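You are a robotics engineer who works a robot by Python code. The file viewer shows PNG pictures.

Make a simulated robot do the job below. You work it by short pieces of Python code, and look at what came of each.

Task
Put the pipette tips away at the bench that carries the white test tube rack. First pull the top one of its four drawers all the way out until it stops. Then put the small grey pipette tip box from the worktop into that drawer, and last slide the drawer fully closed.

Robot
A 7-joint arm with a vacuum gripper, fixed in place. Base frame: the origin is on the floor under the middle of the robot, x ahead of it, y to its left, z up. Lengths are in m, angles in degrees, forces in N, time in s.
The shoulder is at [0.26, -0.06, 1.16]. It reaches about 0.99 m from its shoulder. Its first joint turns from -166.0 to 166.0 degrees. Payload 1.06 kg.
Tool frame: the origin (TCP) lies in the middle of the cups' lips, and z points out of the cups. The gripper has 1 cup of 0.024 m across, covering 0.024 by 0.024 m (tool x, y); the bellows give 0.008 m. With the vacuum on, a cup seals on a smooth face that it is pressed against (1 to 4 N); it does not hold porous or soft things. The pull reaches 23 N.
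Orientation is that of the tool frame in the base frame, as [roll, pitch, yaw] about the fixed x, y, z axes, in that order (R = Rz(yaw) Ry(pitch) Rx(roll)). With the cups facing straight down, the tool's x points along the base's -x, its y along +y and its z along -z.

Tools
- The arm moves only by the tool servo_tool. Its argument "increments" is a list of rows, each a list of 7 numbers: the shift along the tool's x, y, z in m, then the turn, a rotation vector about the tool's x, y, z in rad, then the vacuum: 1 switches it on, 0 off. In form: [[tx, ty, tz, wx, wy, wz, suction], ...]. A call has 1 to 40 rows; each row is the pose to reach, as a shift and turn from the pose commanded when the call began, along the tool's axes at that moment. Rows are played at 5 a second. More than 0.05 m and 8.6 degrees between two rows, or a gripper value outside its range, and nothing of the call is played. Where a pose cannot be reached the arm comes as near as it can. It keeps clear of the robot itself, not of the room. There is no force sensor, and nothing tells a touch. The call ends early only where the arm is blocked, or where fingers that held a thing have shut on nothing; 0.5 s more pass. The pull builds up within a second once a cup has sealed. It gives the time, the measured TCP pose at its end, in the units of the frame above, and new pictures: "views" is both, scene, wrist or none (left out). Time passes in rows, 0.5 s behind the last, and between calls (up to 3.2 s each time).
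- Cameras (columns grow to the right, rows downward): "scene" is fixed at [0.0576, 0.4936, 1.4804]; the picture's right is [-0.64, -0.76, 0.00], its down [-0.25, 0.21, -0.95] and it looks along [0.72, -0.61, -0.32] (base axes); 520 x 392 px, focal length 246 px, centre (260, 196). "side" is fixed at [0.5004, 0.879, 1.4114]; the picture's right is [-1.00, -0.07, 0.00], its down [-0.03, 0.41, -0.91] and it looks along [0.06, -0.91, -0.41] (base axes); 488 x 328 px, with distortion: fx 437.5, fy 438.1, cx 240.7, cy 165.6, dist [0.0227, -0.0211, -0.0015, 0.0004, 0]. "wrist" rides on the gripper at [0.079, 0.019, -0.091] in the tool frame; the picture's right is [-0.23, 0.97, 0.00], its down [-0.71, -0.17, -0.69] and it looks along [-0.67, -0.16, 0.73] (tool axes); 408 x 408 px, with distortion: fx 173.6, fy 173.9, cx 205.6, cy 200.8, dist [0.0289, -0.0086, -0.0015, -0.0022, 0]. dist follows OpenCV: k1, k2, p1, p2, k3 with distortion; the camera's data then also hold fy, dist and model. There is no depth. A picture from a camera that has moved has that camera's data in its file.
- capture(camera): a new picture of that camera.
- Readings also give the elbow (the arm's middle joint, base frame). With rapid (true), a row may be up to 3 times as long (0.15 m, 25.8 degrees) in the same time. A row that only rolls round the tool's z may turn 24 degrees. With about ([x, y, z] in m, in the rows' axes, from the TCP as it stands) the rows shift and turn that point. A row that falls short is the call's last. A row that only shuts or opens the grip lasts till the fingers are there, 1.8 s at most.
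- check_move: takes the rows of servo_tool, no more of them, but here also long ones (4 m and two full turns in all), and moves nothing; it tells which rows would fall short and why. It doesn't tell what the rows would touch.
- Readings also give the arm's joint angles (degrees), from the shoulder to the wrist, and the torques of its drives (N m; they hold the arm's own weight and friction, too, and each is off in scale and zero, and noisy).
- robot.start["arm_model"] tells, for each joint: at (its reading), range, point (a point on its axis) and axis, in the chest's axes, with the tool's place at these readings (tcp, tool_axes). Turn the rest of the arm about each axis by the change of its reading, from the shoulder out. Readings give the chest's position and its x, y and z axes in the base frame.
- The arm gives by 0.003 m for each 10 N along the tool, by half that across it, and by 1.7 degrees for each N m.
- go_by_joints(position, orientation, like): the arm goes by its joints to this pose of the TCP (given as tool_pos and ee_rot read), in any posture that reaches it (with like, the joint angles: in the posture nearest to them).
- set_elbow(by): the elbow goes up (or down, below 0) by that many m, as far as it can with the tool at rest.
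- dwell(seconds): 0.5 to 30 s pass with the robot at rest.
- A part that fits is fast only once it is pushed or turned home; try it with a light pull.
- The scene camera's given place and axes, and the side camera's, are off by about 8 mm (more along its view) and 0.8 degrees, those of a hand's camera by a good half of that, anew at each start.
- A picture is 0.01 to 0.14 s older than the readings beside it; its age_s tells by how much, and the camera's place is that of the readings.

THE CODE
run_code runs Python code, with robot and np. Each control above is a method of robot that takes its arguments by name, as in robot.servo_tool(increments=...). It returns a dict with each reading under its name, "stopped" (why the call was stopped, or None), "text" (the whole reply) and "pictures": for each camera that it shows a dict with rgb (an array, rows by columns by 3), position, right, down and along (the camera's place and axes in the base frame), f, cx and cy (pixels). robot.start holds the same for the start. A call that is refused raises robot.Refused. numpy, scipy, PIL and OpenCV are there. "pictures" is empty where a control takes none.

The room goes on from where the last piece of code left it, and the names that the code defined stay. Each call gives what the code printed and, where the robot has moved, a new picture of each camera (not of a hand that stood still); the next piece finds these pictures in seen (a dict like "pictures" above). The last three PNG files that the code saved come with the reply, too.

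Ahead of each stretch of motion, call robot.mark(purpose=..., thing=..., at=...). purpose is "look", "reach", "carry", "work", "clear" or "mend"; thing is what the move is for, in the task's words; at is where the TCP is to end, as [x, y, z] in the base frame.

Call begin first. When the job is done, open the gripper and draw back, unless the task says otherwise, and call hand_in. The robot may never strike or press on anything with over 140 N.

Request:
begin()

```text
The code runs in /workdir/runs/start0.
time_s: 0.0
tool_pos: [0.5264, -0.267, 1.1981]
ee_rot: [-180.0, -0.1, 179.9]
joint angles: [24.8, -4.5, -1.2, 129.5, -0.1, 55.0, -26.0]
joint torques: [-0.24, -7.31, 0.36, -7.82, -0.73, 0.01, 0.0]
elbow: [0.2691, -0.06, 1.5753]
chest position: [0.2602, -0.0003, 1.1585]
chest axes: [[1.0, 0.0004, -0.0009], [-0.0004, 1.0, 0.0004], [0.0009, -0.0004, 1.0]]
at 0 s; pictures: scene, wrist, side
```

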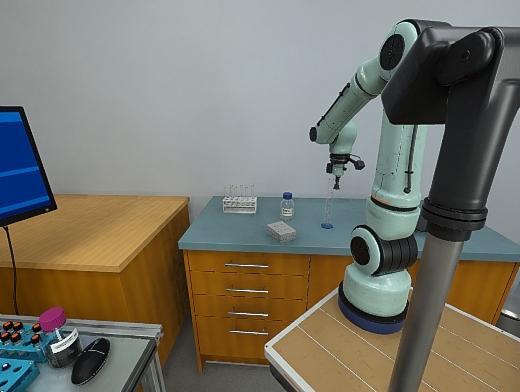

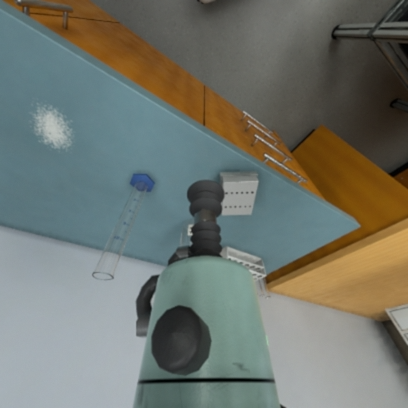

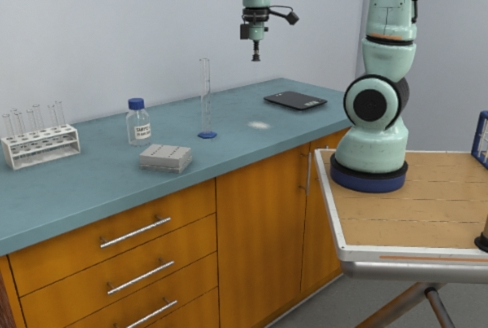

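```python
from PIL import Image
import cv2
S=robot.start
print(S.keys())
for k,v in S.items():
    if k not in('pictures',): print(k,v)
for n,p in S['pictures'].items():
    print(n,{k:v for k,v in p.items() if k!='rgb'})
    Image.fromarray(p['rgb']).resize((p['rgb'].shape[1]*3,p['rgb'].shape[0]*3),Image.BICUBIC).save(n+'.png')
```

```text
dict_keys(['stopped', 'text', 'time_s', 'tool_pos', 'ee_rot', 'joint angles', 'joint torques', 'elbow', 'chest position', 'chest axes', 'pictures', 'arm_model'])
stopped None
text time_s: 0.0
tool_pos: [0.5264, -0.267, 1.1981]
ee_rot: [-180.0, -0.1, 179.9]
joint angles: [24.8, -4.5, -1.2, 129.5, -0.1, 55.0, -26.0]
joint torques: [-0.24, -7.31, 0.36, -7.82, -0.73, 0.01, 0.0]
elbow: [0.2691, -0.06, 1.5753]
chest position: [0.2602, -0.0003, 1.1585]
chest axes: [[1.0, 0.0004, -0.0009], [-0.0004, 1.0, 0.0004], [0.0009, -0.0004, 1.0]]
time_s 0.0
tool_pos [0.5264, -0.267, 1.1981]
ee_rot [-180.0, -0.1, 179.9]
joint angles [24.8, -4.5, -1.2, 129.5, -0.1, 55.0, -26.0]
joint torques [-0.24, -7.31, 0.36, -7.82, -0.73, 0.01, 0.0]
elbow [0.2691, -0.06, 1.5753]
chest position [0.2602, -0.0003, 1.1585]
chest axes [[1.0, 0.0004, -0.0009], [-0.0004, 1.0, 0.0004], [0.0009, -0.0004, 1.0]]
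arm_model {'at': [24.79, -4.54, -1.22, 129.53, -0.12, 55.01, -25.97], 'range': [[-164.0, 164.0], [-84.0, 118.0], [-147.0, 147.0], [2.0, 147.0], [-164.0, 164.0], [-115.0, 115.0], [-172.0, 172.0]], 'point': [[-0.0009, -0.0596, -0.1494], [-0.001, -0.0595, 0.0006], [-0.01, -0.0553, 0.1242], [0.0043, -0.0629, 0.4158], [0.1111, -0.1149, 0.3811], [0.2651, -0.2656, 0.2383], [0.2652, -0.2656, 0.1683]], 'axis': [[0.0009, -0.0004, -1.0], [0.4194, 0.9078, 0.0], [-0.0728, 0.0336, 0.9968], [0.4386, 0.8987, 0.0017], [0.7372, -0.3587, -0.5727], [0.4375, 0.8992, 0.0], [0.0009, -0.0004, -1.0]], 'slides': [False, False, False, False, False, False, False], 'tcp': [0.2653, -0.2657, 0.0403], 'tool_axes': [[-1.0, -0.0004, -0.0009], [-0.0004, 1.0, -0.0004], [0.0009, -0.0004, -1.0]]}
scene {'position': array([0.0576, 0.4936, 1.4804]), 'right': array([-0.6448, -0.7644,  0.    ]), 'down': array([-0.2466,  0.208 , -0.9465]), 'along': array([ 0.7235, -0.6103, -0.3227]), 'f': 245.7, 'cx': 260.0, 'cy': 196.0, 'age_s': 0.065}
wrist {'position': array([ 0.4481, -0.2482,  1.2885]), 'right': array([2.339e-01, 9.722e-01, 7.000e-04]), 'down': array([ 0.7077, -0.1708,  0.6855]), 'along': array([ 0.6666, -0.1598, -0.7281]), 'f': 173.6, 'cx': 205.6, 'cy': 200.8, 'fy': 173.9, 'dist': array([ 0.0289, -0.0086, -0.0015, -0.0022,  0.    ]), 'model': 'radial', 'age_s': 0.027}
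side {'position': array([0.5004, 0.879 , 1.4114]), 'right': array([-0.9978, -0.0669,  0.    ]), 'down': array([-0.0275,  0.4099, -0.9117]), 'along': array([ 0.061 , -0.9097, -0.4108]), 'f': 437.5, 'cx': 240.7, 'cy': 165.6, 'fy': 438.1, 'dist': array([ 0.0227, -0.0211, -0.0015,  0.0004,  0.    ]), 'model': 'radial', 'age_s': 0.059}
at 0 s; pictures: scene.png, wrist.png, side.png
```

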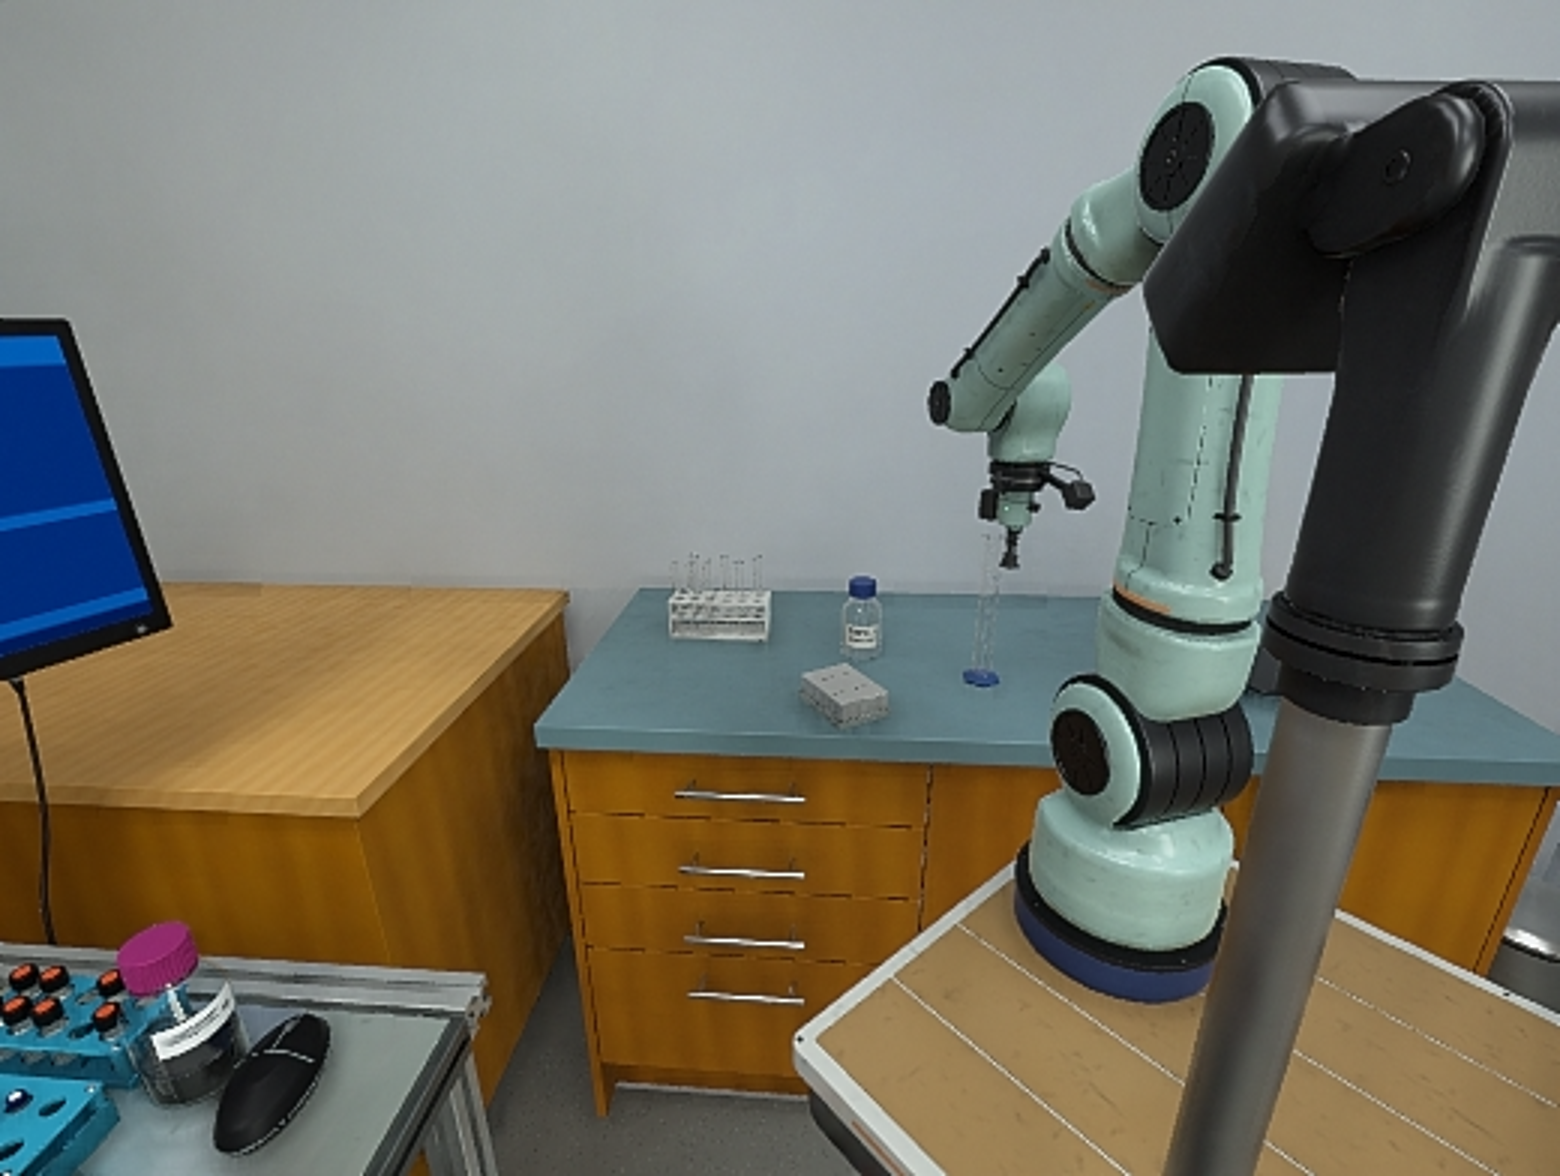

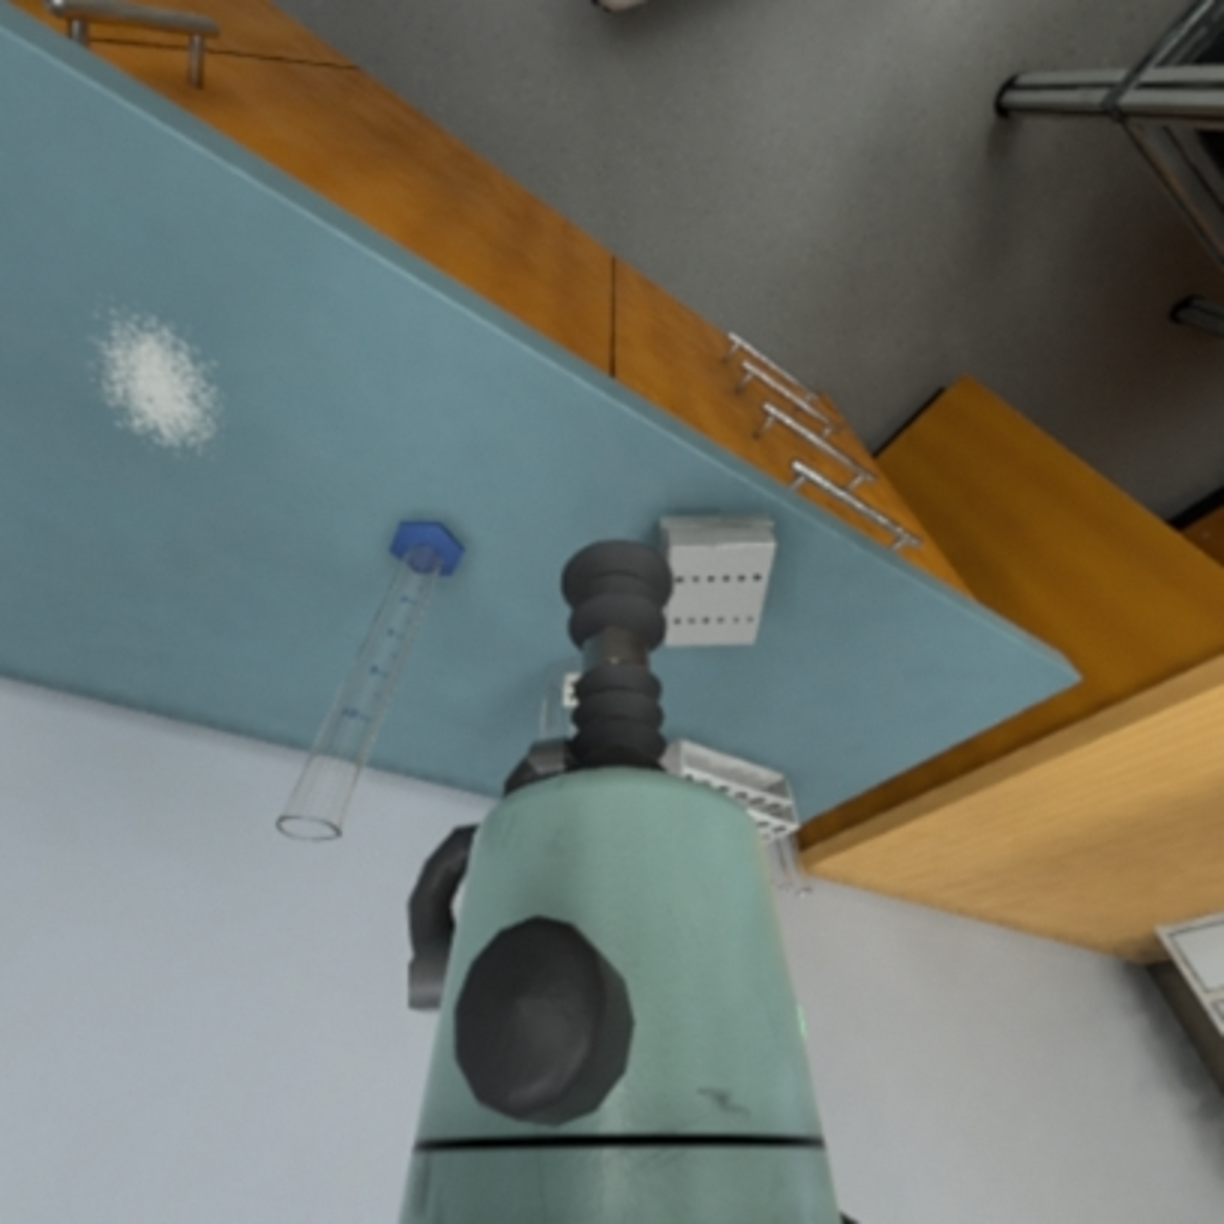

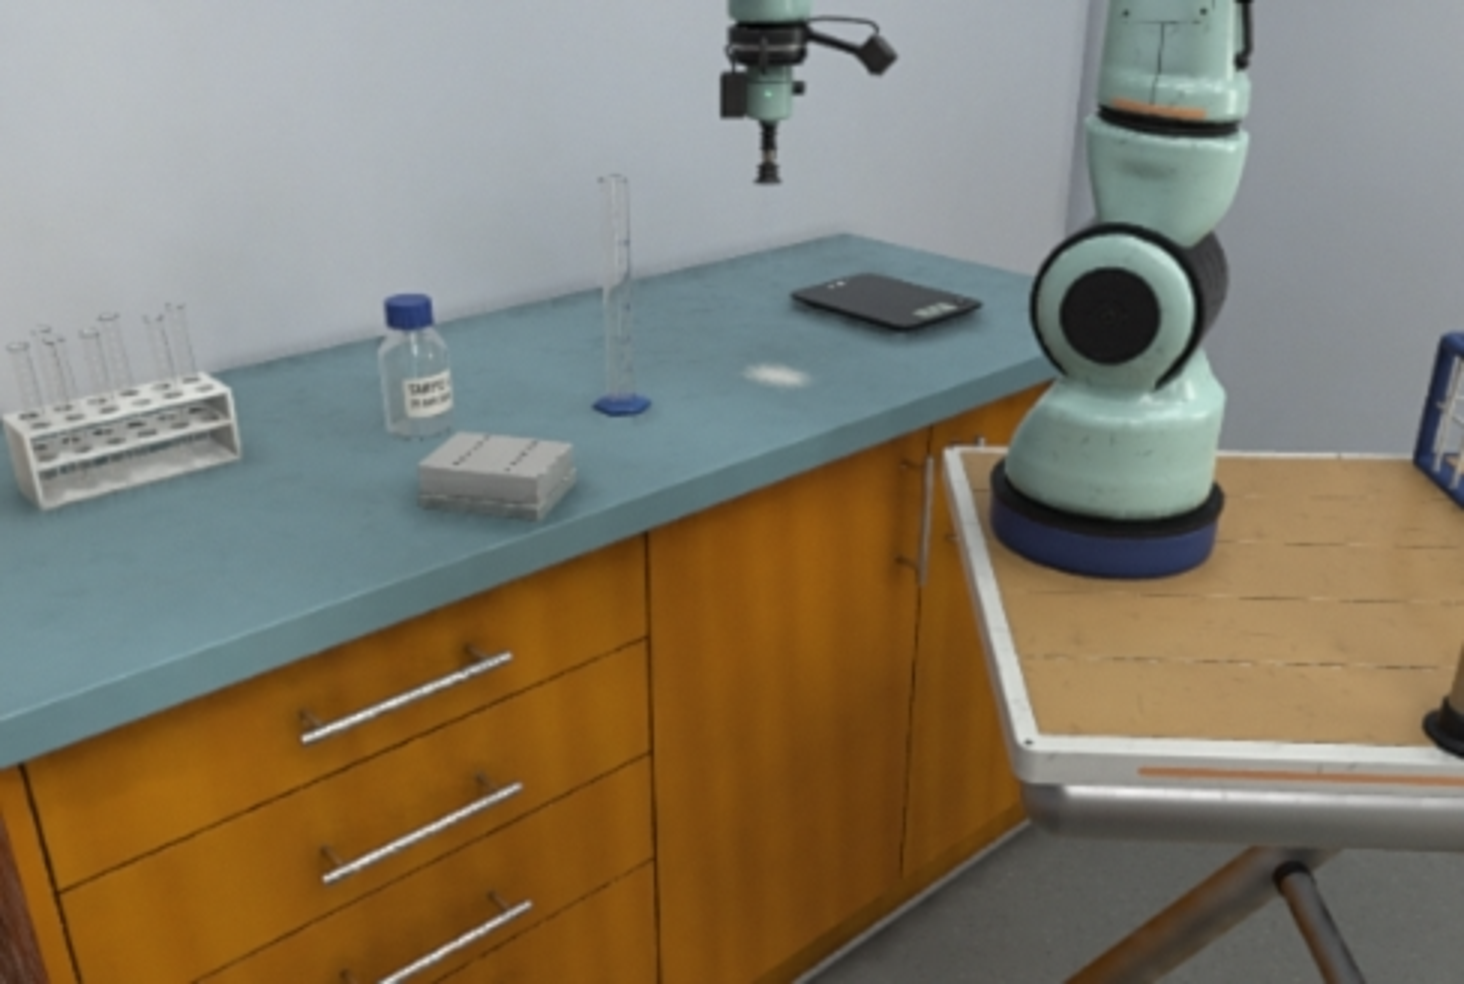

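```python
from PIL import ImageDraw
from scipy.spatial.transform import Rotation as Rot
from scipy.optimize import least_squares
def cap(name,n=6):
    ps=[robot.capture(camera=name)['pictures'][name] for _ in range(n)]
    p=dict(ps[-1]); p['rgb']=np.mean([q['rgb'].astype(float) for q in ps],0).round().astype(np.uint8); return p
def K(p): return np.array([[p['f'],0,p['cx']],[0,p.get('fy',p['f']),p['cy']],[0,0,1.]])
def Rc(p):
    M=np.array([p['right'],p['down'],p['along']],float); u,s,vt=np.linalg.svd(M); return u@vt
def ray(p,uv):
    d=np.array(p.get('dist',np.zeros(5)),float)
    x=cv2.undistortPoints(np.array([[uv]],float),K(p),d)[0,0]
    v=Rc(p).T@np.array([x[0],x[1],1]); return np.array(p['position'],float),v/np.linalg.norm(v)
def proj(p,X):
    X=np.atleast_2d(np.array(X,float)); Y=(X-p['position'])@Rc(p).T
    return cv2.projectPoints(Y,np.zeros(3),np.zeros(3),K(p),np.array(p.get('dist',np.zeros(5)),float))[0][:,0]
def tri(obs):
    A=np.zeros((3,3));b=np.zeros(3)
    for p,uv in obs:
        o,v=ray(p,uv);M=np.eye(3)-np.outer(v,v);A+=M;b+=M@o
    X=np.linalg.solve(A,b)
    return X,[np.round(proj(p,X)[0]-uv,1) for p,uv in obs]
def onz(p,uv,z):
    o,v=ray(p,uv);return o+v*(z-o[2])/v[2]
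def zoom(p,x0,y0,x1,y1,name,s=None,marks=None,step=10):
    s=s or int(1200/max(x1-x0,y1-y0))
    im=Image.fromarray(p['rgb'][y0:y1,x0:x1]).resize(((x1-x0)*s,(y1-y0)*s),Image.BICUBIC)
    d=ImageDraw.Draw(im)
    for x in range((x0//step+1)*step,x1,step):
        X=(x-x0+.5)*s; d.line([X,0,X,8],fill='red'); d.text((X+2,8),str(x),fill='red')
        for y in range((y0//step+1)*step,y1,step):
            Y=(y-y0+.5)*s; d.ellipse([X-1,Y-1,X+1,Y+1],fill='red')
    for y in range((y0//step+1)*step,y1,step):
        Y=(y-y0+.5)*s; d.line([0,Y,8,Y],fill='red'); d.text((10,Y-5),str(y),fill='red')
    if marks is not None:
        for u,v in marks:
            X=(u-x0+.5)*s;Y=(v-y0+.5)*s; d.line([X-5,Y,X+5,Y],fill='lime'); d.line([X,Y-5,X,Y+5],fill='lime')
    im.save(name)
P0={n:cap(n) for n in ['scene','side','wrist']}
print(robot.capture(camera='side')['text'])
zoom(P0['scene'],170,180,350,330,'a.png')
zoom(P0['side'],0,90,230,310,'b.png')
zoom(P0['wrist'],180,100,370,240,'c.png')
```

```text
taken
at 0 s; pictures: a.png, b.png, c.png
```

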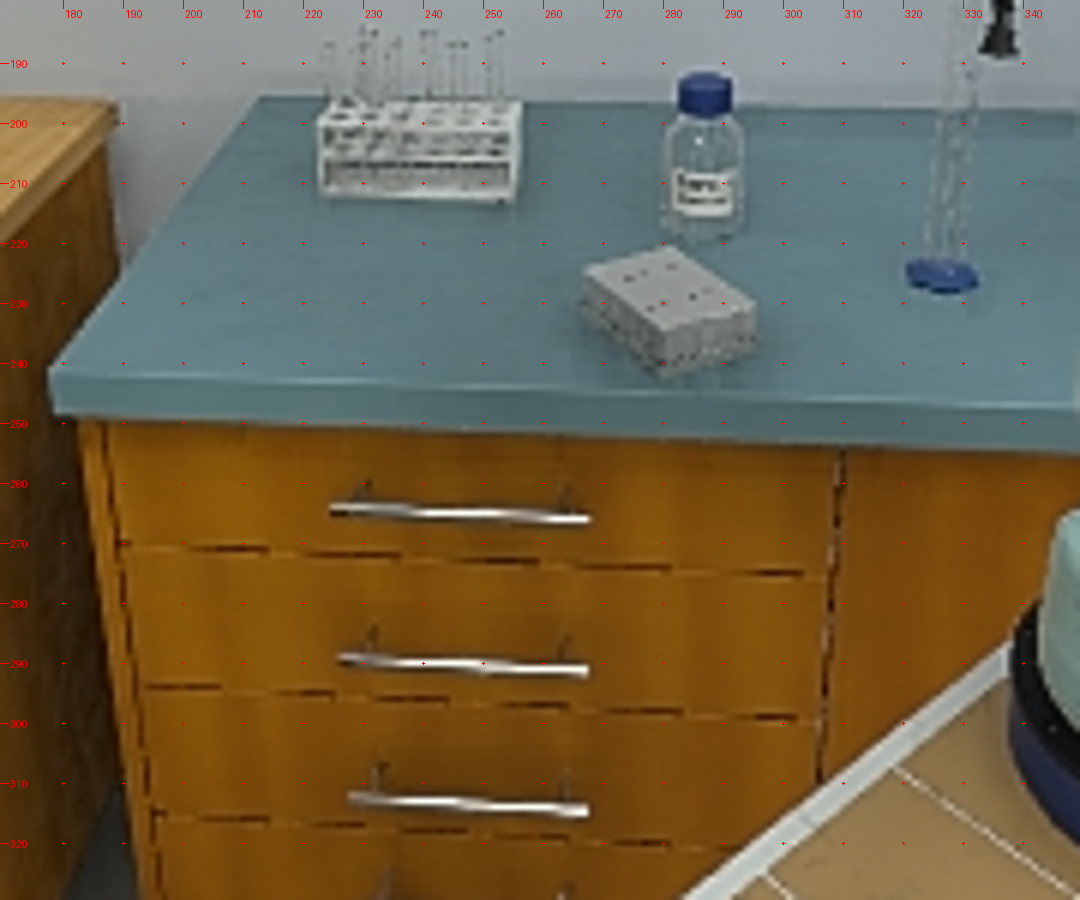

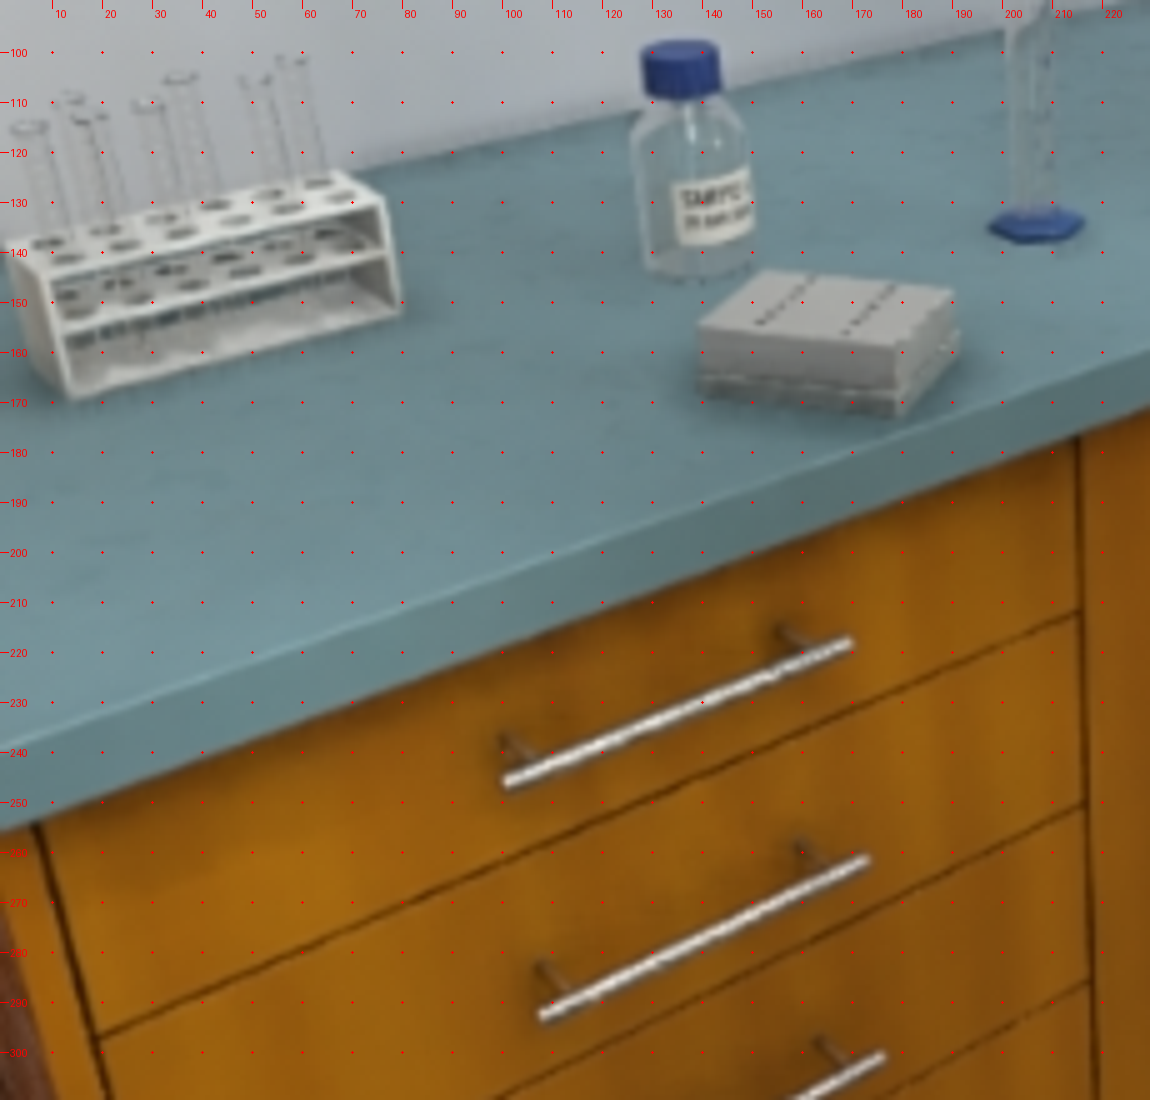

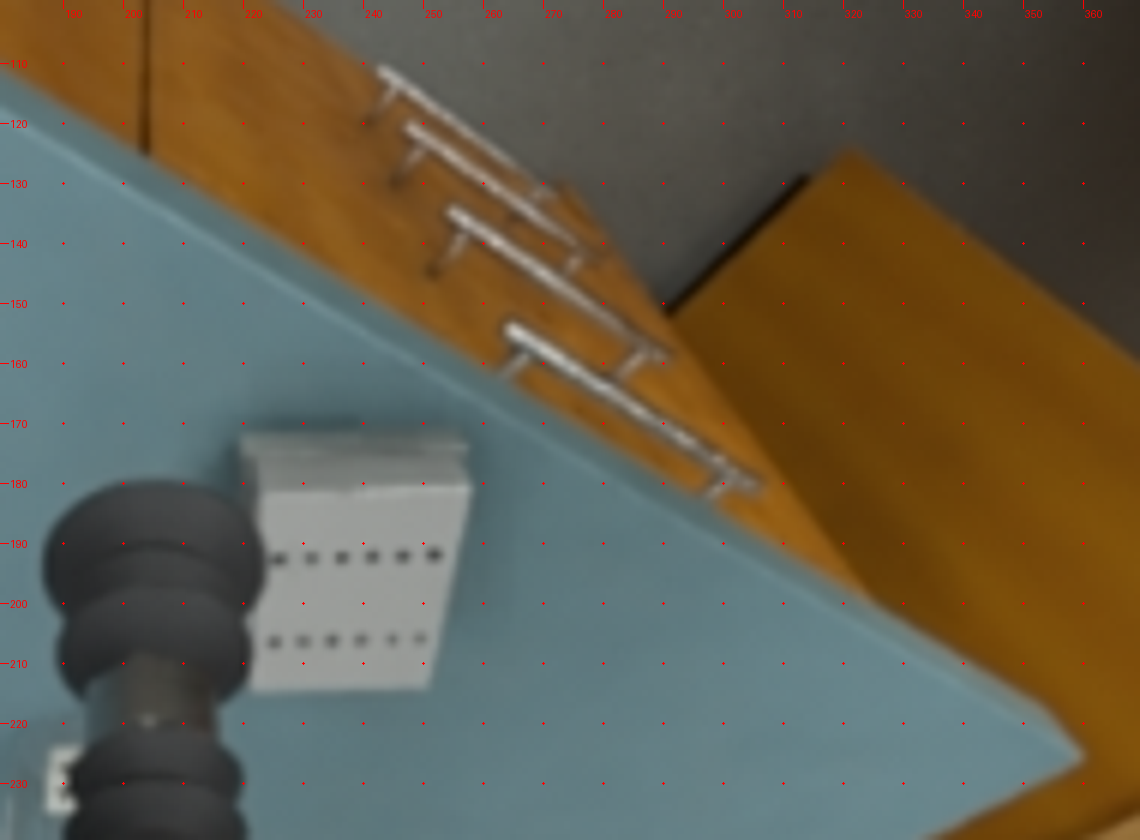

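```python
def cs(X,Y): return np.array([170+X/6-.5,180+Y/6-.5])
def cd(X,Y): return np.array([X/5-.5,90+Y/5-.5])
def cw(X,Y): return np.array([180+X/6-.5,100+Y/6-.5])
def c3(X,Y): return np.array([X/3-.5,Y/3-.5])
OBS={
'h1L':dict(scene=cs(330,509),side=cd(504,783),wrist=cw(764,488)),
'h1R':dict(scene=cs(591,520),side=cd(852,642),wrist=cw(506,326)),
'h2L':dict(scene=cs(339,658),side=cd(540,1017),wrist=cw(672,357)),
'h2R':dict(scene=cs(589,671),side=cd(869,859),wrist=cw(448,209)),
'h3R':dict(scene=cs(589,810),side=cd(885,1056),wrist=cw(405,125)),
'wtFL':dict(scene=cs(49,370),wrist=cw(1086,757)),
'bA':dict(scene=cs(667,332),side=cd(896,346),wrist=cw(472,485)),
'bB':dict(scene=cs(583,270),side=cd(699,324),wrist=cw(429,688)),
'bC':dict(scene=cs(670,245),side=cd(762,270)),
'bD':dict(scene=cs(757,303),side=cd(955,291),wrist=cw(258,490)),
'bA0':dict(scene=cs(665,378),side=cd(897,416)),
'g12R':dict(scene=cs(836,577),side=cd(1080,611)),
'g12L':dict(scene=cs(120,544),side=cd(97,1040)),
'g23R':dict(scene=cs(826,719),side=cd(1085,803)),
'cyl':dict(scene=cs(942,275),side=cd(1037,224),wrist=c3(427,548)),
'cyltop':dict(side=c3(613,178),wrist=c3(309,826)),
'cap':dict(scene=cs(706,78),side=cd(680,49)),
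'tcp':dict(scene=c3(1009,567),side=c3(767,182)),
'post1R':dict(scene=cs(565,490),side=cd(783,632)),
'post1L':dict(scene=cs(368,483),side=cd(505,741)),
'tabFL':dict(scene=c3(797,1040),side=c3(1020,745)),
}
for k,o in OBS.items():
    X,r=tri([(P0[n],uv) for n,uv in o.items()]); print(k,X.round(4),r)
def adj(p,d):
    q=dict(p); R=Rot.from_rotvec(d[3:]).as_matrix(); M=Rc(p)@R.T
    q['right'],q['down'],q['along']=M; q['position']=np.array(p['position'])+d[:3]; return q
names=list(OBS); cams=['scene','side','wrist']
X0=np.array([tri([(P0[n],uv) for n,uv in OBS[k].items()])[0] for k in names])
def res(x):
    D=x[:18].reshape(3,6);X=x[18:].reshape(-1,3);r=[]
    Q={n:adj(P0[n],D[i]) for i,n in enumerate(cams)}
    for i,n in enumerate(cams):
        f=.55 if n=='wrist' else 1
        r+=list(D[i,:3]/(.006*f))+list(D[i,3:]/(np.radians(.6)*f))
    for k,Xk in zip(names,X):
        for n,uv in OBS[k].items(): r+=list((proj(Q[n],Xk)[0]-uv)/.5)
    g=dict(zip(names,X))
    r+=list((g['tcp']-S['tool_pos'])/.001)
    for a,b in [('h1L','h1R'),('h2L','h2R'),('g12R','g12L'),('bA','bB'),('bA','bC'),('bA','bD'),('wtFL','bA0'),('post1R','h1R'),('post1L','h1L')]: r.append((g[a][2]-g[b][2])/.001)
    for a,b in [('h1L','h2L'),('h1R','h2R'),('h1R','h3R'),('g12R','g23R')]: r+=list((g[a][:2]-g[b][:2])/.001)
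    return np.array(r)
so=least_squares(res,np.r_[np.zeros(18),X0.ravel()],x_scale=.01)
D=so.x[:18].reshape(3,6);G=dict(zip(names,so.x[18:].reshape(-1,3)))
print(so.cost);print(D[:,:3].round(4),np.degrees(D[:,3:]).round(2))
Q0={n:adj(P0[n],D[i]) for i,n in enumerate(cams)}
for k in names: print(k,G[k].round(4),[np.round(proj(Q0[n],G[k])[0]-uv,1) for n,uv in OBS[k].items()])
```

```text
h1L [0.8962 0.0062 0.8048] [array([-1.3,  4.2]), array([ 2.2, -4.7]), array([-0.6,  3.3])]
h1R [ 0.756  -0.1375  0.8045] [array([-0.9,  4.4]), array([ 2. , -4.6]), array([-0.4,  4. ])]
h2L [0.896  0.0048 0.6622] [array([-1.1,  4.8]), array([ 2.4, -5.2]), array([-0.3,  3.6])]
h2R [ 0.7558 -0.1381  0.6629] [array([-0.7,  4.7]), array([ 1.9, -5. ]), array([-0.2,  3.9])]
h3R [ 0.7555 -0.1396  0.5214] [array([-0.7,  5. ]), array([ 1.8, -5.4]), array([-0. ,  3.7])]
wtFL [1.0261 0.1484 0.9288] [array([1. , 2.5]), array([1.7, 3.5])]
bA [ 0.7315 -0.1869  0.9569] [array([-1. ,  4.2]), array([ 2.5, -3.9]), array([-0.7,  5. ])]
bB [ 0.8482 -0.2102  0.9565] [array([-0.7,  3.9]), array([ 1.3, -3.8]), array([-0.4,  3.6])]
bC [ 0.8478 -0.312   0.9525] [array([0., 3.]), array([-1.6, -4.8])]
bD [ 0.7153 -0.2698  0.957 ] [array([-0.4,  4.6]), array([ 1.8, -4.1]), array([0.1, 5.5])]
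bA0 [ 0.7503 -0.2115  0.9065] [array([-0. ,  3.2]), array([-1.7, -4.8])]
g12R [ 0.6679 -0.3313  0.7157] [array([0. , 3.2]), array([-1.8, -4.2])]
g12L [1.0824 0.0943 0.7158] [array([-0.4,  3.2]), array([-2.3, -6.1])]
g23R [ 0.6696 -0.3348  0.568 ] [array([0. , 3.5]), array([-2. , -4.5])]
cyl [ 0.6981 -0.4845  0.9193] [array([-0.3,  4.2]), array([ 1.9, -3.6]), array([0.5, 5.4])]
cyltop [ 0.7084 -0.4996  1.1509] [array([0.1, 0.2]), array([-0.1,  0.4])]
cap [ 0.9189 -0.424   1.0561] [array([0. , 3.2]), array([-1.5, -5.5])]
tcp [ 0.5431 -0.2868  1.2006] [array([0.1, 2.9]), array([-0.9, -4.1])]
post1R [ 0.813  -0.1657  0.794 ] [array([-0.1,  3.3]), array([-2. , -5.1])]
post1L [ 0.9323 -0.0577  0.7873] [array([-0.2,  3.1]), array([-2. , -5.2])]
tabFL [0.3724 0.213  0.9619] [array([-0.2,  3.8]), array([-2.3, -3.6])]
11.40717356623711
[[-0.0033  0.0029  0.0007]
 [-0.004  -0.0022 -0.0006]
 [ 0.0038 -0.0006 -0.0014]] [[ 0.95  0.8  -0.17]
 [-0.25 -0.09 -0.51]
 [-0.08 -0.09 -0.1 ]]
h1L [0.8897 0.0052 0.7989] [array([-0. , -0.1]), array([-0. ,  0.3]), array([-0.4, -0.2])]
h1R [ 0.7489 -0.1375  0.7988] [array([ 0. , -0.1]), array([-0.1, -0.2]), array([-0.3, -0.3])]
h2L [0.8897 0.0051 0.6562] [array([0.1, 0.1]), array([0.1, 0.2]), array([0.1, 0.4])]
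h2R [ 0.7489 -0.1375  0.6562] [array([0.1, 0.1]), array([-0.1, -0.1]), array([ 0.1, -0. ])]
h3R [ 0.7487 -0.138   0.5135] [array([0. , 0.1]), array([-0.2,  0. ]), array([0.4, 0. ])]
wtFL [1.0364 0.153  0.9103] [array([-0. ,  0.2]), array([-0.1,  0. ])]
bA [ 0.7238 -0.1859  0.9528] [array([-0.3, -0.1]), array([0.3, 0. ]), array([-0. ,  0.1])]
bB [ 0.8383 -0.2095  0.953 ] [array([ 0.2, -0.3]), array([-0.3,  0. ]), array([-0. , -0.4])]
bC [ 0.823  -0.2912  0.9529] [array([0.2, 0. ]), array([-0.1,  0.1])]
bD [ 0.7065 -0.2685  0.9526] [array([0.3, 0.4]), array([-0. , -0.2]), array([0.2, 0.2])]
bA0 [ 0.7273 -0.1901  0.9102] [array([-0.1,  0.1]), array([ 0. , -0.2])]
g12R [ 0.6452 -0.3072  0.7228] [array([ 0.1, -0.2]), array([0. , 0.1])]
g12L [1.0536 0.1079 0.7228] [array([0.1, 0. ]), array([-0.,  0.])]
g23R [ 0.6452 -0.3072  0.5796] [array([-0.1, -0. ]), array([0.1, 0. ])]
cyl [ 0.6879 -0.4805  0.9153] [array([ 0.2, -0.1]), array([0.1, 0.2]), array([0.1, 0.2])]
cyltop [ 0.6891 -0.4788  1.1616] [array([0. , 0.1]), array([-0. ,  0.1])]
cap [ 0.8909 -0.3986  1.0542] [array([0. , 0.3]), array([-0.1, -0.2])]
tcp [ 0.5263 -0.267   1.1982] [array([ 0.1, -0.2]), array([-0.1,  0.2])]
post1R [ 0.7887 -0.146   0.7988] [array([-0. ,  0.3]), array([-0.1, -0.2])]
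post1L [ 0.9026 -0.0343  0.7983] [array([-0.7, -0.2]), array([ 0.3, -0.3])]
tabFL [0.3611 0.223  0.9651] [array([ 0. , -0.1]), array([0. , 0.1])]
at 0 s; pictures: none, as the robot has not moved
```

```python
uu=G['g12L']-G['g12R'];uu[2]=0;uu/=np.linalg.norm(uu);nn=np.array([uu[1],-uu[0],0]);zz=np.array([0,0,1.])
print(uu,nn,np.degrees(np.arctan2(uu[1],uu[0])))
def B(X): return np.array([X@uu,X@nn,X[2]])
def W(u,n,z): return u*uu+n*nn+z*zz
for k in names: print(k,B(G[k]).round(4))
X,r=tri([(Q0['scene'],c3(570,592)),(Q0['wrist'],c3(803,868))]);print('desk back',X,B(X),r)
print('desk front',onz(Q0['scene'],c3(358,800),X[2]),B(onz(Q0['scene'],c3(358,800),X[2])))
for uv in [(1005,95),(1178,312),(965,375)]:
    Y=onz(Q0['wrist'],c3(*uv),0);print('floor',Y,B(Y))
for z in [.75,.8,.85,.9,.95,1]:
    Y=onz(Q0['scene'],c3(487,978),z);print('cart',Y.round(3),B(Y).round(3), onz(Q0['scene'],c3(0,945),z).round(3),onz(Q0['scene'],c3(390,1176),z).round(3))
print('table',onz(Q0['side'],c3(945,448),.965))
for uv in [(0,743),(600,538),(1140,352)]:
    print('edge',B(onz(Q0['side'],cd(*uv),.910)))
print('back',B(onz(Q0['scene'],cs(259,97),.910)))
AM=S['arm_model'];CP=np.array(S['chest position']);CA=np.array(S['chest axes']).T
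def fk(q):
    R=np.eye(3);t=np.zeros(3);pts=[];axs=[]
    for i in range(7):
        p=np.array(AM['point'][i]);a=np.array(AM['axis'][i]);a=a/np.linalg.norm(a)
        pts.append(CP+CA@(R@p+t));axs.append(CA@R@a)
        Ri=Rot.from_rotvec(a*np.radians(q[i]-AM['at'][i])).as_matrix()
        t=t+R@(p-Ri@p);R=R@Ri
    return CP+CA@(R@np.array(AM['tcp'])+t),CA@R@np.array(AM['tool_axes']).T,np.array(pts),np.array(axs)
print(fk(S['joint angles']))
```

```text
[0.70137904 0.7127885  0.        ] [ 0.7127885  -0.70137904  0.        ] 45.46225039055358
h1L [0.6278 0.6305 0.7989]
h1R [0.4272 0.6303 0.7988]
h2L [0.6276 0.6306 0.6562]
h2R [0.4272 0.6302 0.6562]
h3R [0.4267 0.6304 0.5135]
wtFL [0.836  0.6314 0.9103]
bA [0.3752 0.6463 0.9528]
bB [0.4387 0.7445 0.953 ]
bC [0.3697 0.7909 0.9529]
bD [0.3042 0.6919 0.9526]
bA0 [0.3746 0.6517 0.9102]
g12R [0.2336 0.6753 0.7228]
g12L [0.8159 0.6753 0.7228]
g23R [0.2336 0.6753 0.5796]
cyl [0.14   0.8273 0.9153]
cyltop [0.142  0.827  1.1616]
cap [0.3407 0.9146 1.0542]
tcp [0.1788 0.5624 1.1982]
post1R [0.4492 0.6646 0.7988]
post1L [0.6087 0.6674 0.7983]
tabFL [0.4122 0.1009 0.9651]
desk back [ 1.56620837 -0.15290332  0.90292311] [0.989518   1.22361849 0.90292311] [array([-0., -0.]), array([-0. , -0.1])]
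desk front [1.01754798 0.39706319 0.90292311] [0.9967089  0.4468047  0.90292311]
floor [0.60784471 0.41225314 0.        ] [0.72017884 0.144119   0.        ]
floor [1.07129094 0.86967561 0.        ] [1.37127578 0.15363161 0.        ]
floor [1.10214595 0.44511263 0.        ] [1.09029323 0.47340429 0.        ]
cart [0.787 0.336 0.75 ] [0.792 0.326 0.75 ] [1.234 0.782 0.75 ] [0.628 0.481 0.75 ]
cart [0.737 0.347 0.8  ] [0.764 0.282 0.8  ] [1.153 0.763 0.8  ] [0.589 0.482 0.8  ]
cart [0.687 0.358 0.85 ] [0.737 0.239 0.85 ] [1.073 0.743 0.85 ] [0.55  0.483 0.85 ]
cart [0.637 0.369 0.9  ] [0.71  0.195 0.9  ] [0.992 0.724 0.9  ] [0.51  0.484 0.9  ]
cart [0.587 0.38  0.95 ] [0.682 0.152 0.95 ] [0.911 0.704 0.95 ] [0.471 0.485 0.95 ]
cart [0.537 0.391 1.   ] [0.655 0.109 1.   ] [0.83  0.685 1.   ] [0.432 0.486 1.   ]
table [ 0.36017989 -0.24591104  0.965     ]
edge [0.82936025 0.63472283 0.91      ]
edge [0.56213037 0.63178508 0.91      ]
edge [0.22035884 0.62915701 0.91      ]
back [0.83166116 1.23668865 0.91      ]
(array([ 0.52592402, -0.265919  ,  1.19837747]), array([[-1.00000012e+00, -1.29632590e-03,  1.07403539e-04],
       [-1.29558224e-03,  9.99999456e-01,  2.19428165e-04],
       [-1.07687351e-04,  2.19288998e-04, -1.00000094e+00]]), array([[ 0.25918938, -0.0598406 ,  1.00907697],
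       [ 0.25922435, -0.05980065,  1.1590771 ],
       [ 0.25041298, -0.05568831,  1.2826937 ],
       [ 0.26516799, -0.06347472,  1.57426625],
       [ 0.37196043, -0.11539836,  1.53942869],
       [ 0.52588092, -0.26594164,  1.39637768],
       [ 0.52592543, -0.26589827,  1.32637761]]), array([[ 1.59999922e-07,  3.59999825e-07, -1.00000048e+00],
       [ 4.19195931e-01,  9.07895881e-01, -1.43400201e-05],
       [-7.12772674e-02,  3.28923212e-02,  9.96914548e-01],
       [ 4.38079641e-01,  8.98934789e-01,  1.62248153e-03],
       [ 7.36747335e-01, -3.58006428e-01, -5.73616444e-01],
       [ 4.37172411e-01,  8.99377785e-01,  2.09838360e-04],
       [ 1.07403487e-04,  2.19428059e-04, -1.00000046e+00]]))
at 0 s; pictures: none, as the robot has not moved
```

```python
leg=np.array([[.608,.412,z] for z in np.arange(0,1.01,.1)])
zoom(Q0['scene'],0,280,200,392,'a.png',marks=proj(Q0['scene'],leg))
zoom(Q0['wrist'],180,0,408,140,'b.png',marks=proj(Q0['wrist'],leg))
T=np.array(S['tool_pos'])
zoom(Q0['side'],220,0,320,80,'c.png',marks=proj(Q0['side'],[T+[dx,0,dz] for dx in(-.1,-.04,0,.04) for dz in (0,.05,.1,.15)]))
print(onz(Q0['wrist'],c3(615,5),0))
cur=S
def pose(r=None):
    r=r or cur
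    return np.array(r['tool_pos'],float),Rot.from_euler('xyz',r['ee_rot'],degrees=True).as_matrix()
def rows_for(poses,suc,base):
    p0,R0=base; out=[]
    for i,(p,R) in enumerate(poses):
        s=suc[i] if hasattr(suc,'__len__') else suc
        out.append(list(map(float,R0.T@(p-p0)))+list(map(float,Rot.from_matrix(R0.T@R).as_rotvec()))+[s])
    return out
p0,R0=pose()
Rh=Rot.from_rotvec(uu*np.radians(-90)).as_matrix()@np.diag([-1.,1,-1])
print(Rh,nn)
r=robot.check_move(increments=rows_for([(W(.5,.6,.835),Rh),(W(.5,.675,.835),Rh),(W(.5,.4,.835),Rh),(W(.5,.25,.835),Rh)],0,(p0,R0)))
print(r)
```

```text
[ 0.34638781 -0.22662642  0.        ]
[[-4.91932559e-01  4.99934912e-01  7.12788497e-01]
 [-4.99934912e-01  5.08067441e-01 -7.01379041e-01]
 [-7.12788497e-01 -7.01379041e-01 -1.66533454e-16]] [ 0.7127885  -0.70137904  0.        ]
{'stopped': None, 'text': 'would fall short: row 1, 2, 3, 4 (row 1: joint 2, 3 at its end (1 is at the shoulder); short by 0.027 m and 5.0 degrees; another posture of the arm reaches the last pose)', 'would fall short': 'row 1, 2, 3, 4 (row 1: joint 2, 3 at its end (1 is at the shoulder); short by 0.027 m and 5.0 degrees; another posture of the arm reaches the last pose)', 'pictures': {}}
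at 0 s; pictures: scene, wrist, side, a.png, b.png, c.png
```

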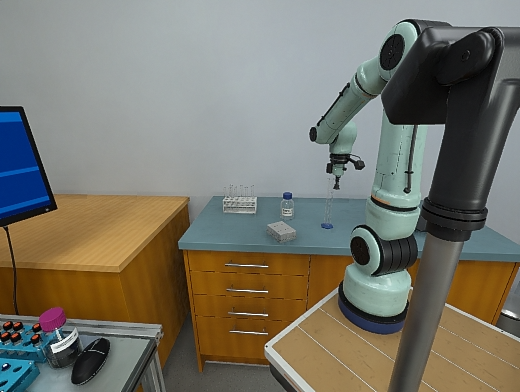

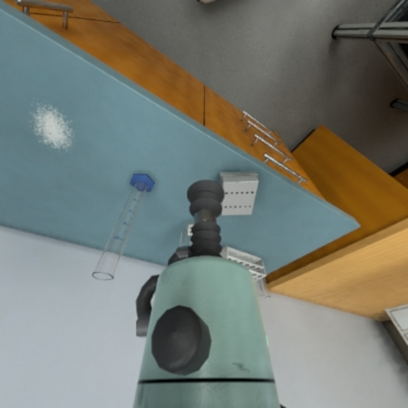

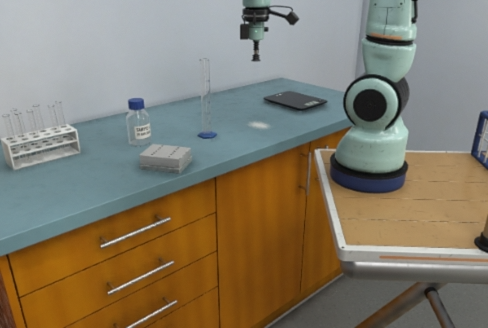

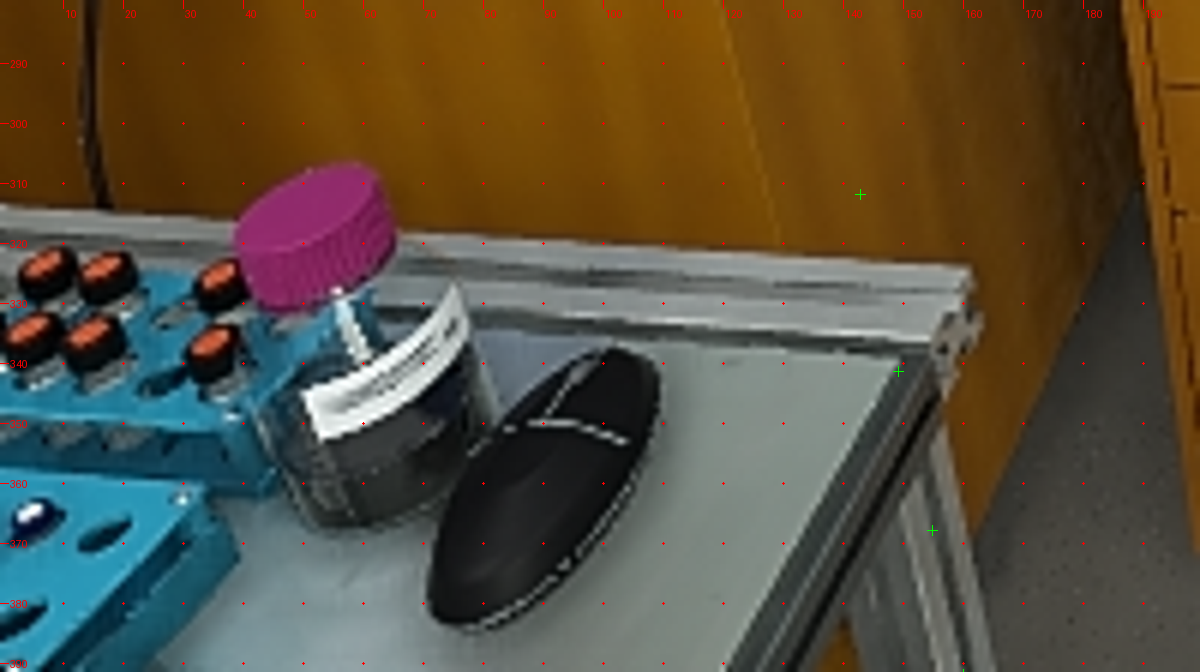

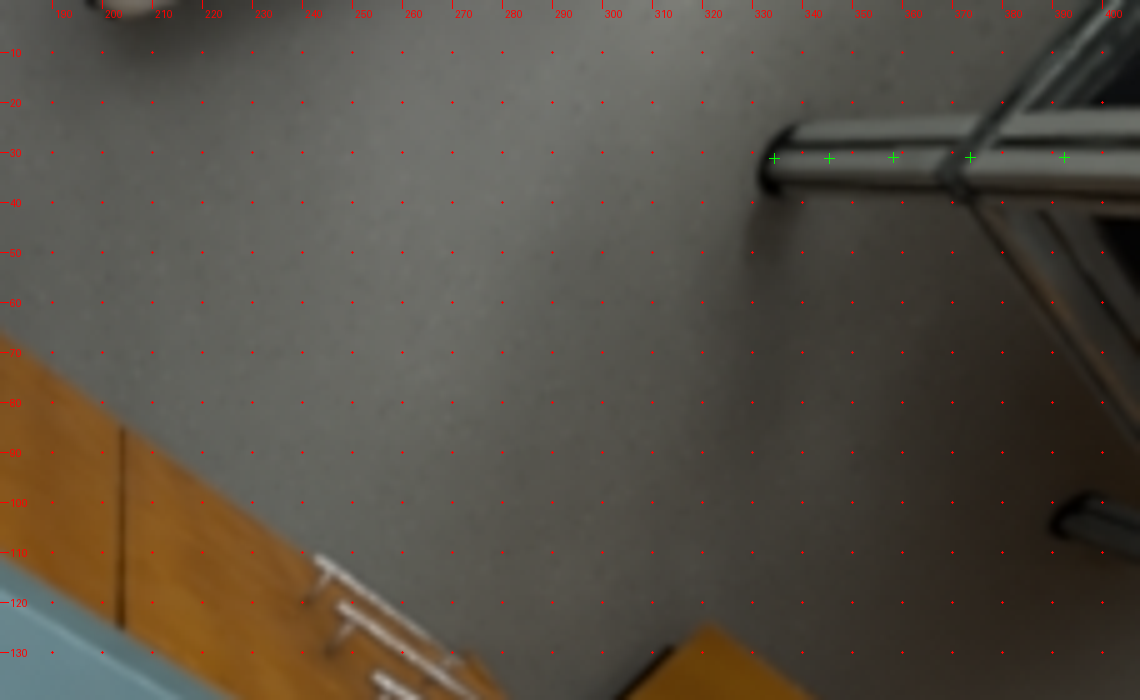

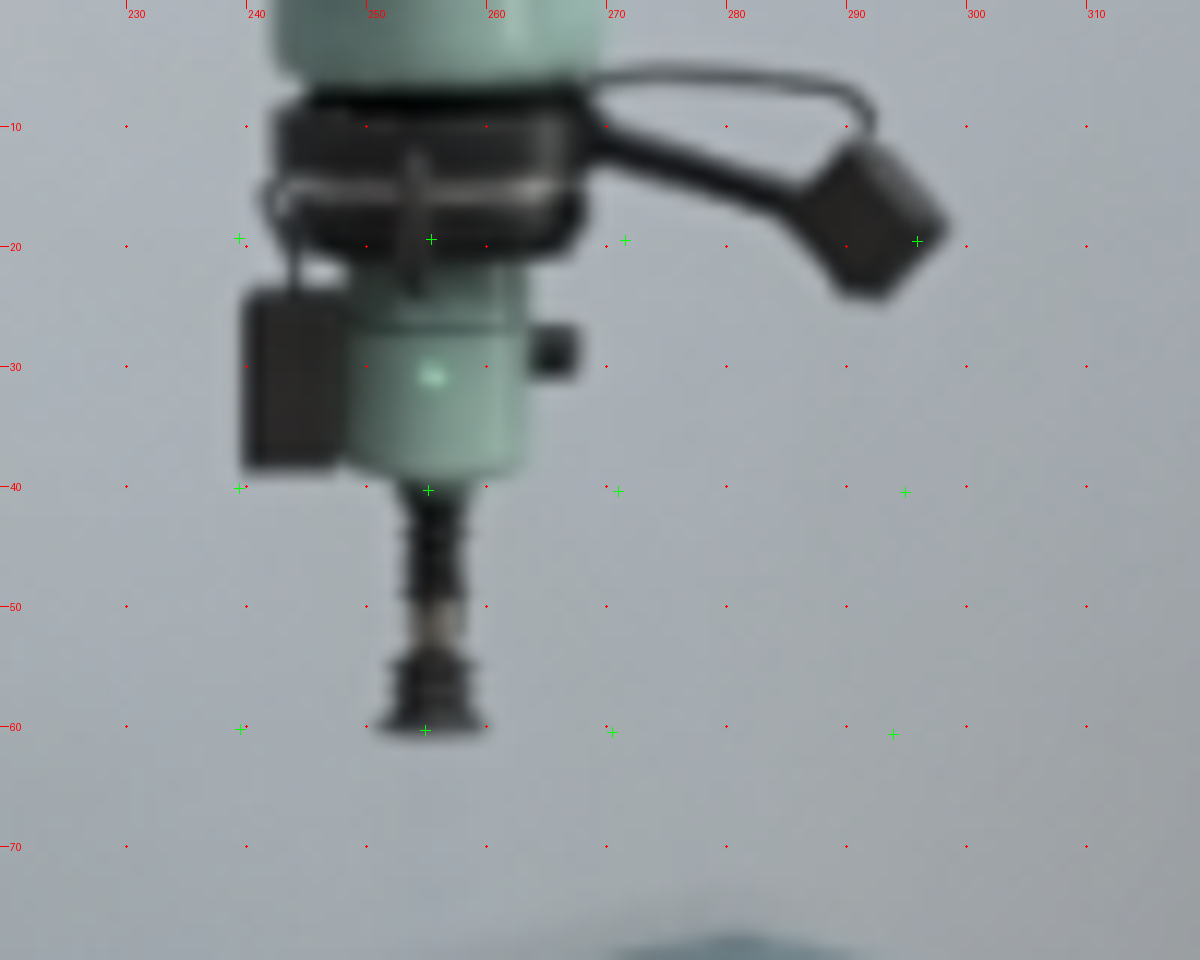

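```python
RG=np.array(AM['range'])
def ik(p,R,q0,it=60,wq=None):
    q=np.array(q0,float)
    for _ in range(it):
        t,Rt,pts,axs=fk(q)
        e=np.r_[p-t,Rot.from_matrix(R@Rt.T).as_rotvec()*.3]
        if np.linalg.norm(e)<1e-5: break
        J=np.vstack([np.cross(axs,t-pts).T,axs.T*.3])
        dq=J.T@np.linalg.solve(J@J.T+1e-4*np.eye(6),e)
        dq*=min(1,.2/np.abs(dq).max())
        q=np.clip(q+np.degrees(dq),RG[:,0],RG[:,1])
    return q,np.linalg.norm(e)
np.set_printoptions(suppress=True,linewidth=200,precision=4)
q=np.array([-35,50,0,110,-60,-70,0.])
for n in [.675,.6,.5,.4,.35,.3,.25,.2]:
    q,e=ik(W(.52,n,.835),Rh,q);t,Rt,pts,axs=fk(q)
    w5=pts[4]+axs[4]*((pts[5]-pts[4])@axs[4])
    print(n,q.round(0),round(e,4),'elb',B(pts[3]).round(2),'w5',B(w5).round(2),'w6',B(pts[5]).round(2))
q=np.array([-35,50,0,110,120,70,0.])
for n in [.675,.6,.5,.4,.35,.3,.25,.2]:
    q,e=ik(W(.58,n,.835),Rh,q);t,Rt,pts,axs=fk(q)
    w5=pts[4]+axs[4]*((pts[5]-pts[4])@axs[4])
    print(n,q.round(0),round(e,4),'elb',B(pts[3]).round(2),'w5',B(w5).round(2),'w6',B(pts[5]).round(2))
```

```text
0.675 [-22.  80.  -7.  91.  66. -80. -50.] 0.0 elb [0.52 0.4  1.19] w5 [0.59 0.48 0.84] w6 [0.52 0.48 0.83]
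0.6 [-27.  79.  -3.  97.  71. -85. -48.] 0.0 elb [0.53 0.36 1.2 ] w5 [0.59 0.4  0.84] w6 [0.52 0.4  0.83]
0.5 [-34.  79.   2. 101.  79. -92. -45.] 0.0 elb [0.54 0.31 1.2 ] w5 [0.59 0.3  0.84] w6 [0.52 0.3  0.83]
0.4 [-41.  79.   9. 102.  87. -98. -44.] 0.0 elb [0.55 0.25 1.2 ] w5 [0.59 0.2  0.83] w6 [0.52 0.2  0.83]
0.35 [ -44.   80.   12.  101.   91. -102.  -44.] 0.0 elb [0.55 0.23 1.19] w5 [0.59 0.15 0.83] w6 [0.52 0.15 0.83]
0.3 [ -48.   81.   15.   99.   95. -105.  -44.] 0.0 elb [0.55 0.2  1.19] w5 [0.59 0.1  0.83] w6 [0.52 0.1  0.83]
0.25 [ -52.   82.   18.   96.   99. -108.  -44.] 0.0 elb [0.55 0.17 1.18] w5 [0.59 0.05 0.83] w6 [0.52 0.05 0.83]
0.2 [ -56.   83.   20.   93.  102. -111.  -45.] 0.0 elb [0.54 0.14 1.18] w5 [0.59 0.   0.84] w6 [0.52 0.   0.83]
0.675 [ 34. 118.  62.  88. 160. 111.  73.] 0.0 elb [0.24 0.57 0.95] w5 [0.55 0.48 0.77] w6 [0.58 0.48 0.84]
0.6 [ 31. 118.  62.  94. 158. 115.  71.] 0.0385 elb [0.26 0.56 0.95] w5 [0.56 0.42 0.79] w6 [0.58 0.42 0.85]
0.5 [ 25. 118.  65.  98. 148. 115.  61.] 0.1389 elb [0.29 0.55 0.95] w5 [0.58 0.36 0.82] w6 [0.6  0.34 0.89]
0.4 [ 13. 118.  74.  99. 126. 115.  42.] 0.2797 elb [0.36 0.51 0.96] w5 [0.63 0.27 0.88] w6 [0.62 0.25 0.94]
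0.35 [  4. 118.  81.  98. 111. 115.  30.] 0.3573 elb [0.4  0.48 0.96] w5 [0.66 0.21 0.92] w6 [0.63 0.18 0.97]
0.3 [ -6. 118.  89.  96.  97. 115.  20.] 0.4193 elb [0.45 0.43 0.96] w5 [0.68 0.14 0.96] w6 [0.63 0.11 1.  ]
0.25 [-17. 118.  96.  94.  84. 115.  12.] 0.462 elb [0.48 0.37 0.97] w5 [0.68 0.06 1.  ] w6 [0.62 0.04 1.02]
0.2 [-27. 118. 104.  93.  74. 115.   5.] 0.4876 elb [0.5  0.31 0.97] w5 [ 0.67 -0.01  1.04] w6 [ 0.61 -0.03  1.06]
at 0 s; pictures: none, as the robot has not moved
```

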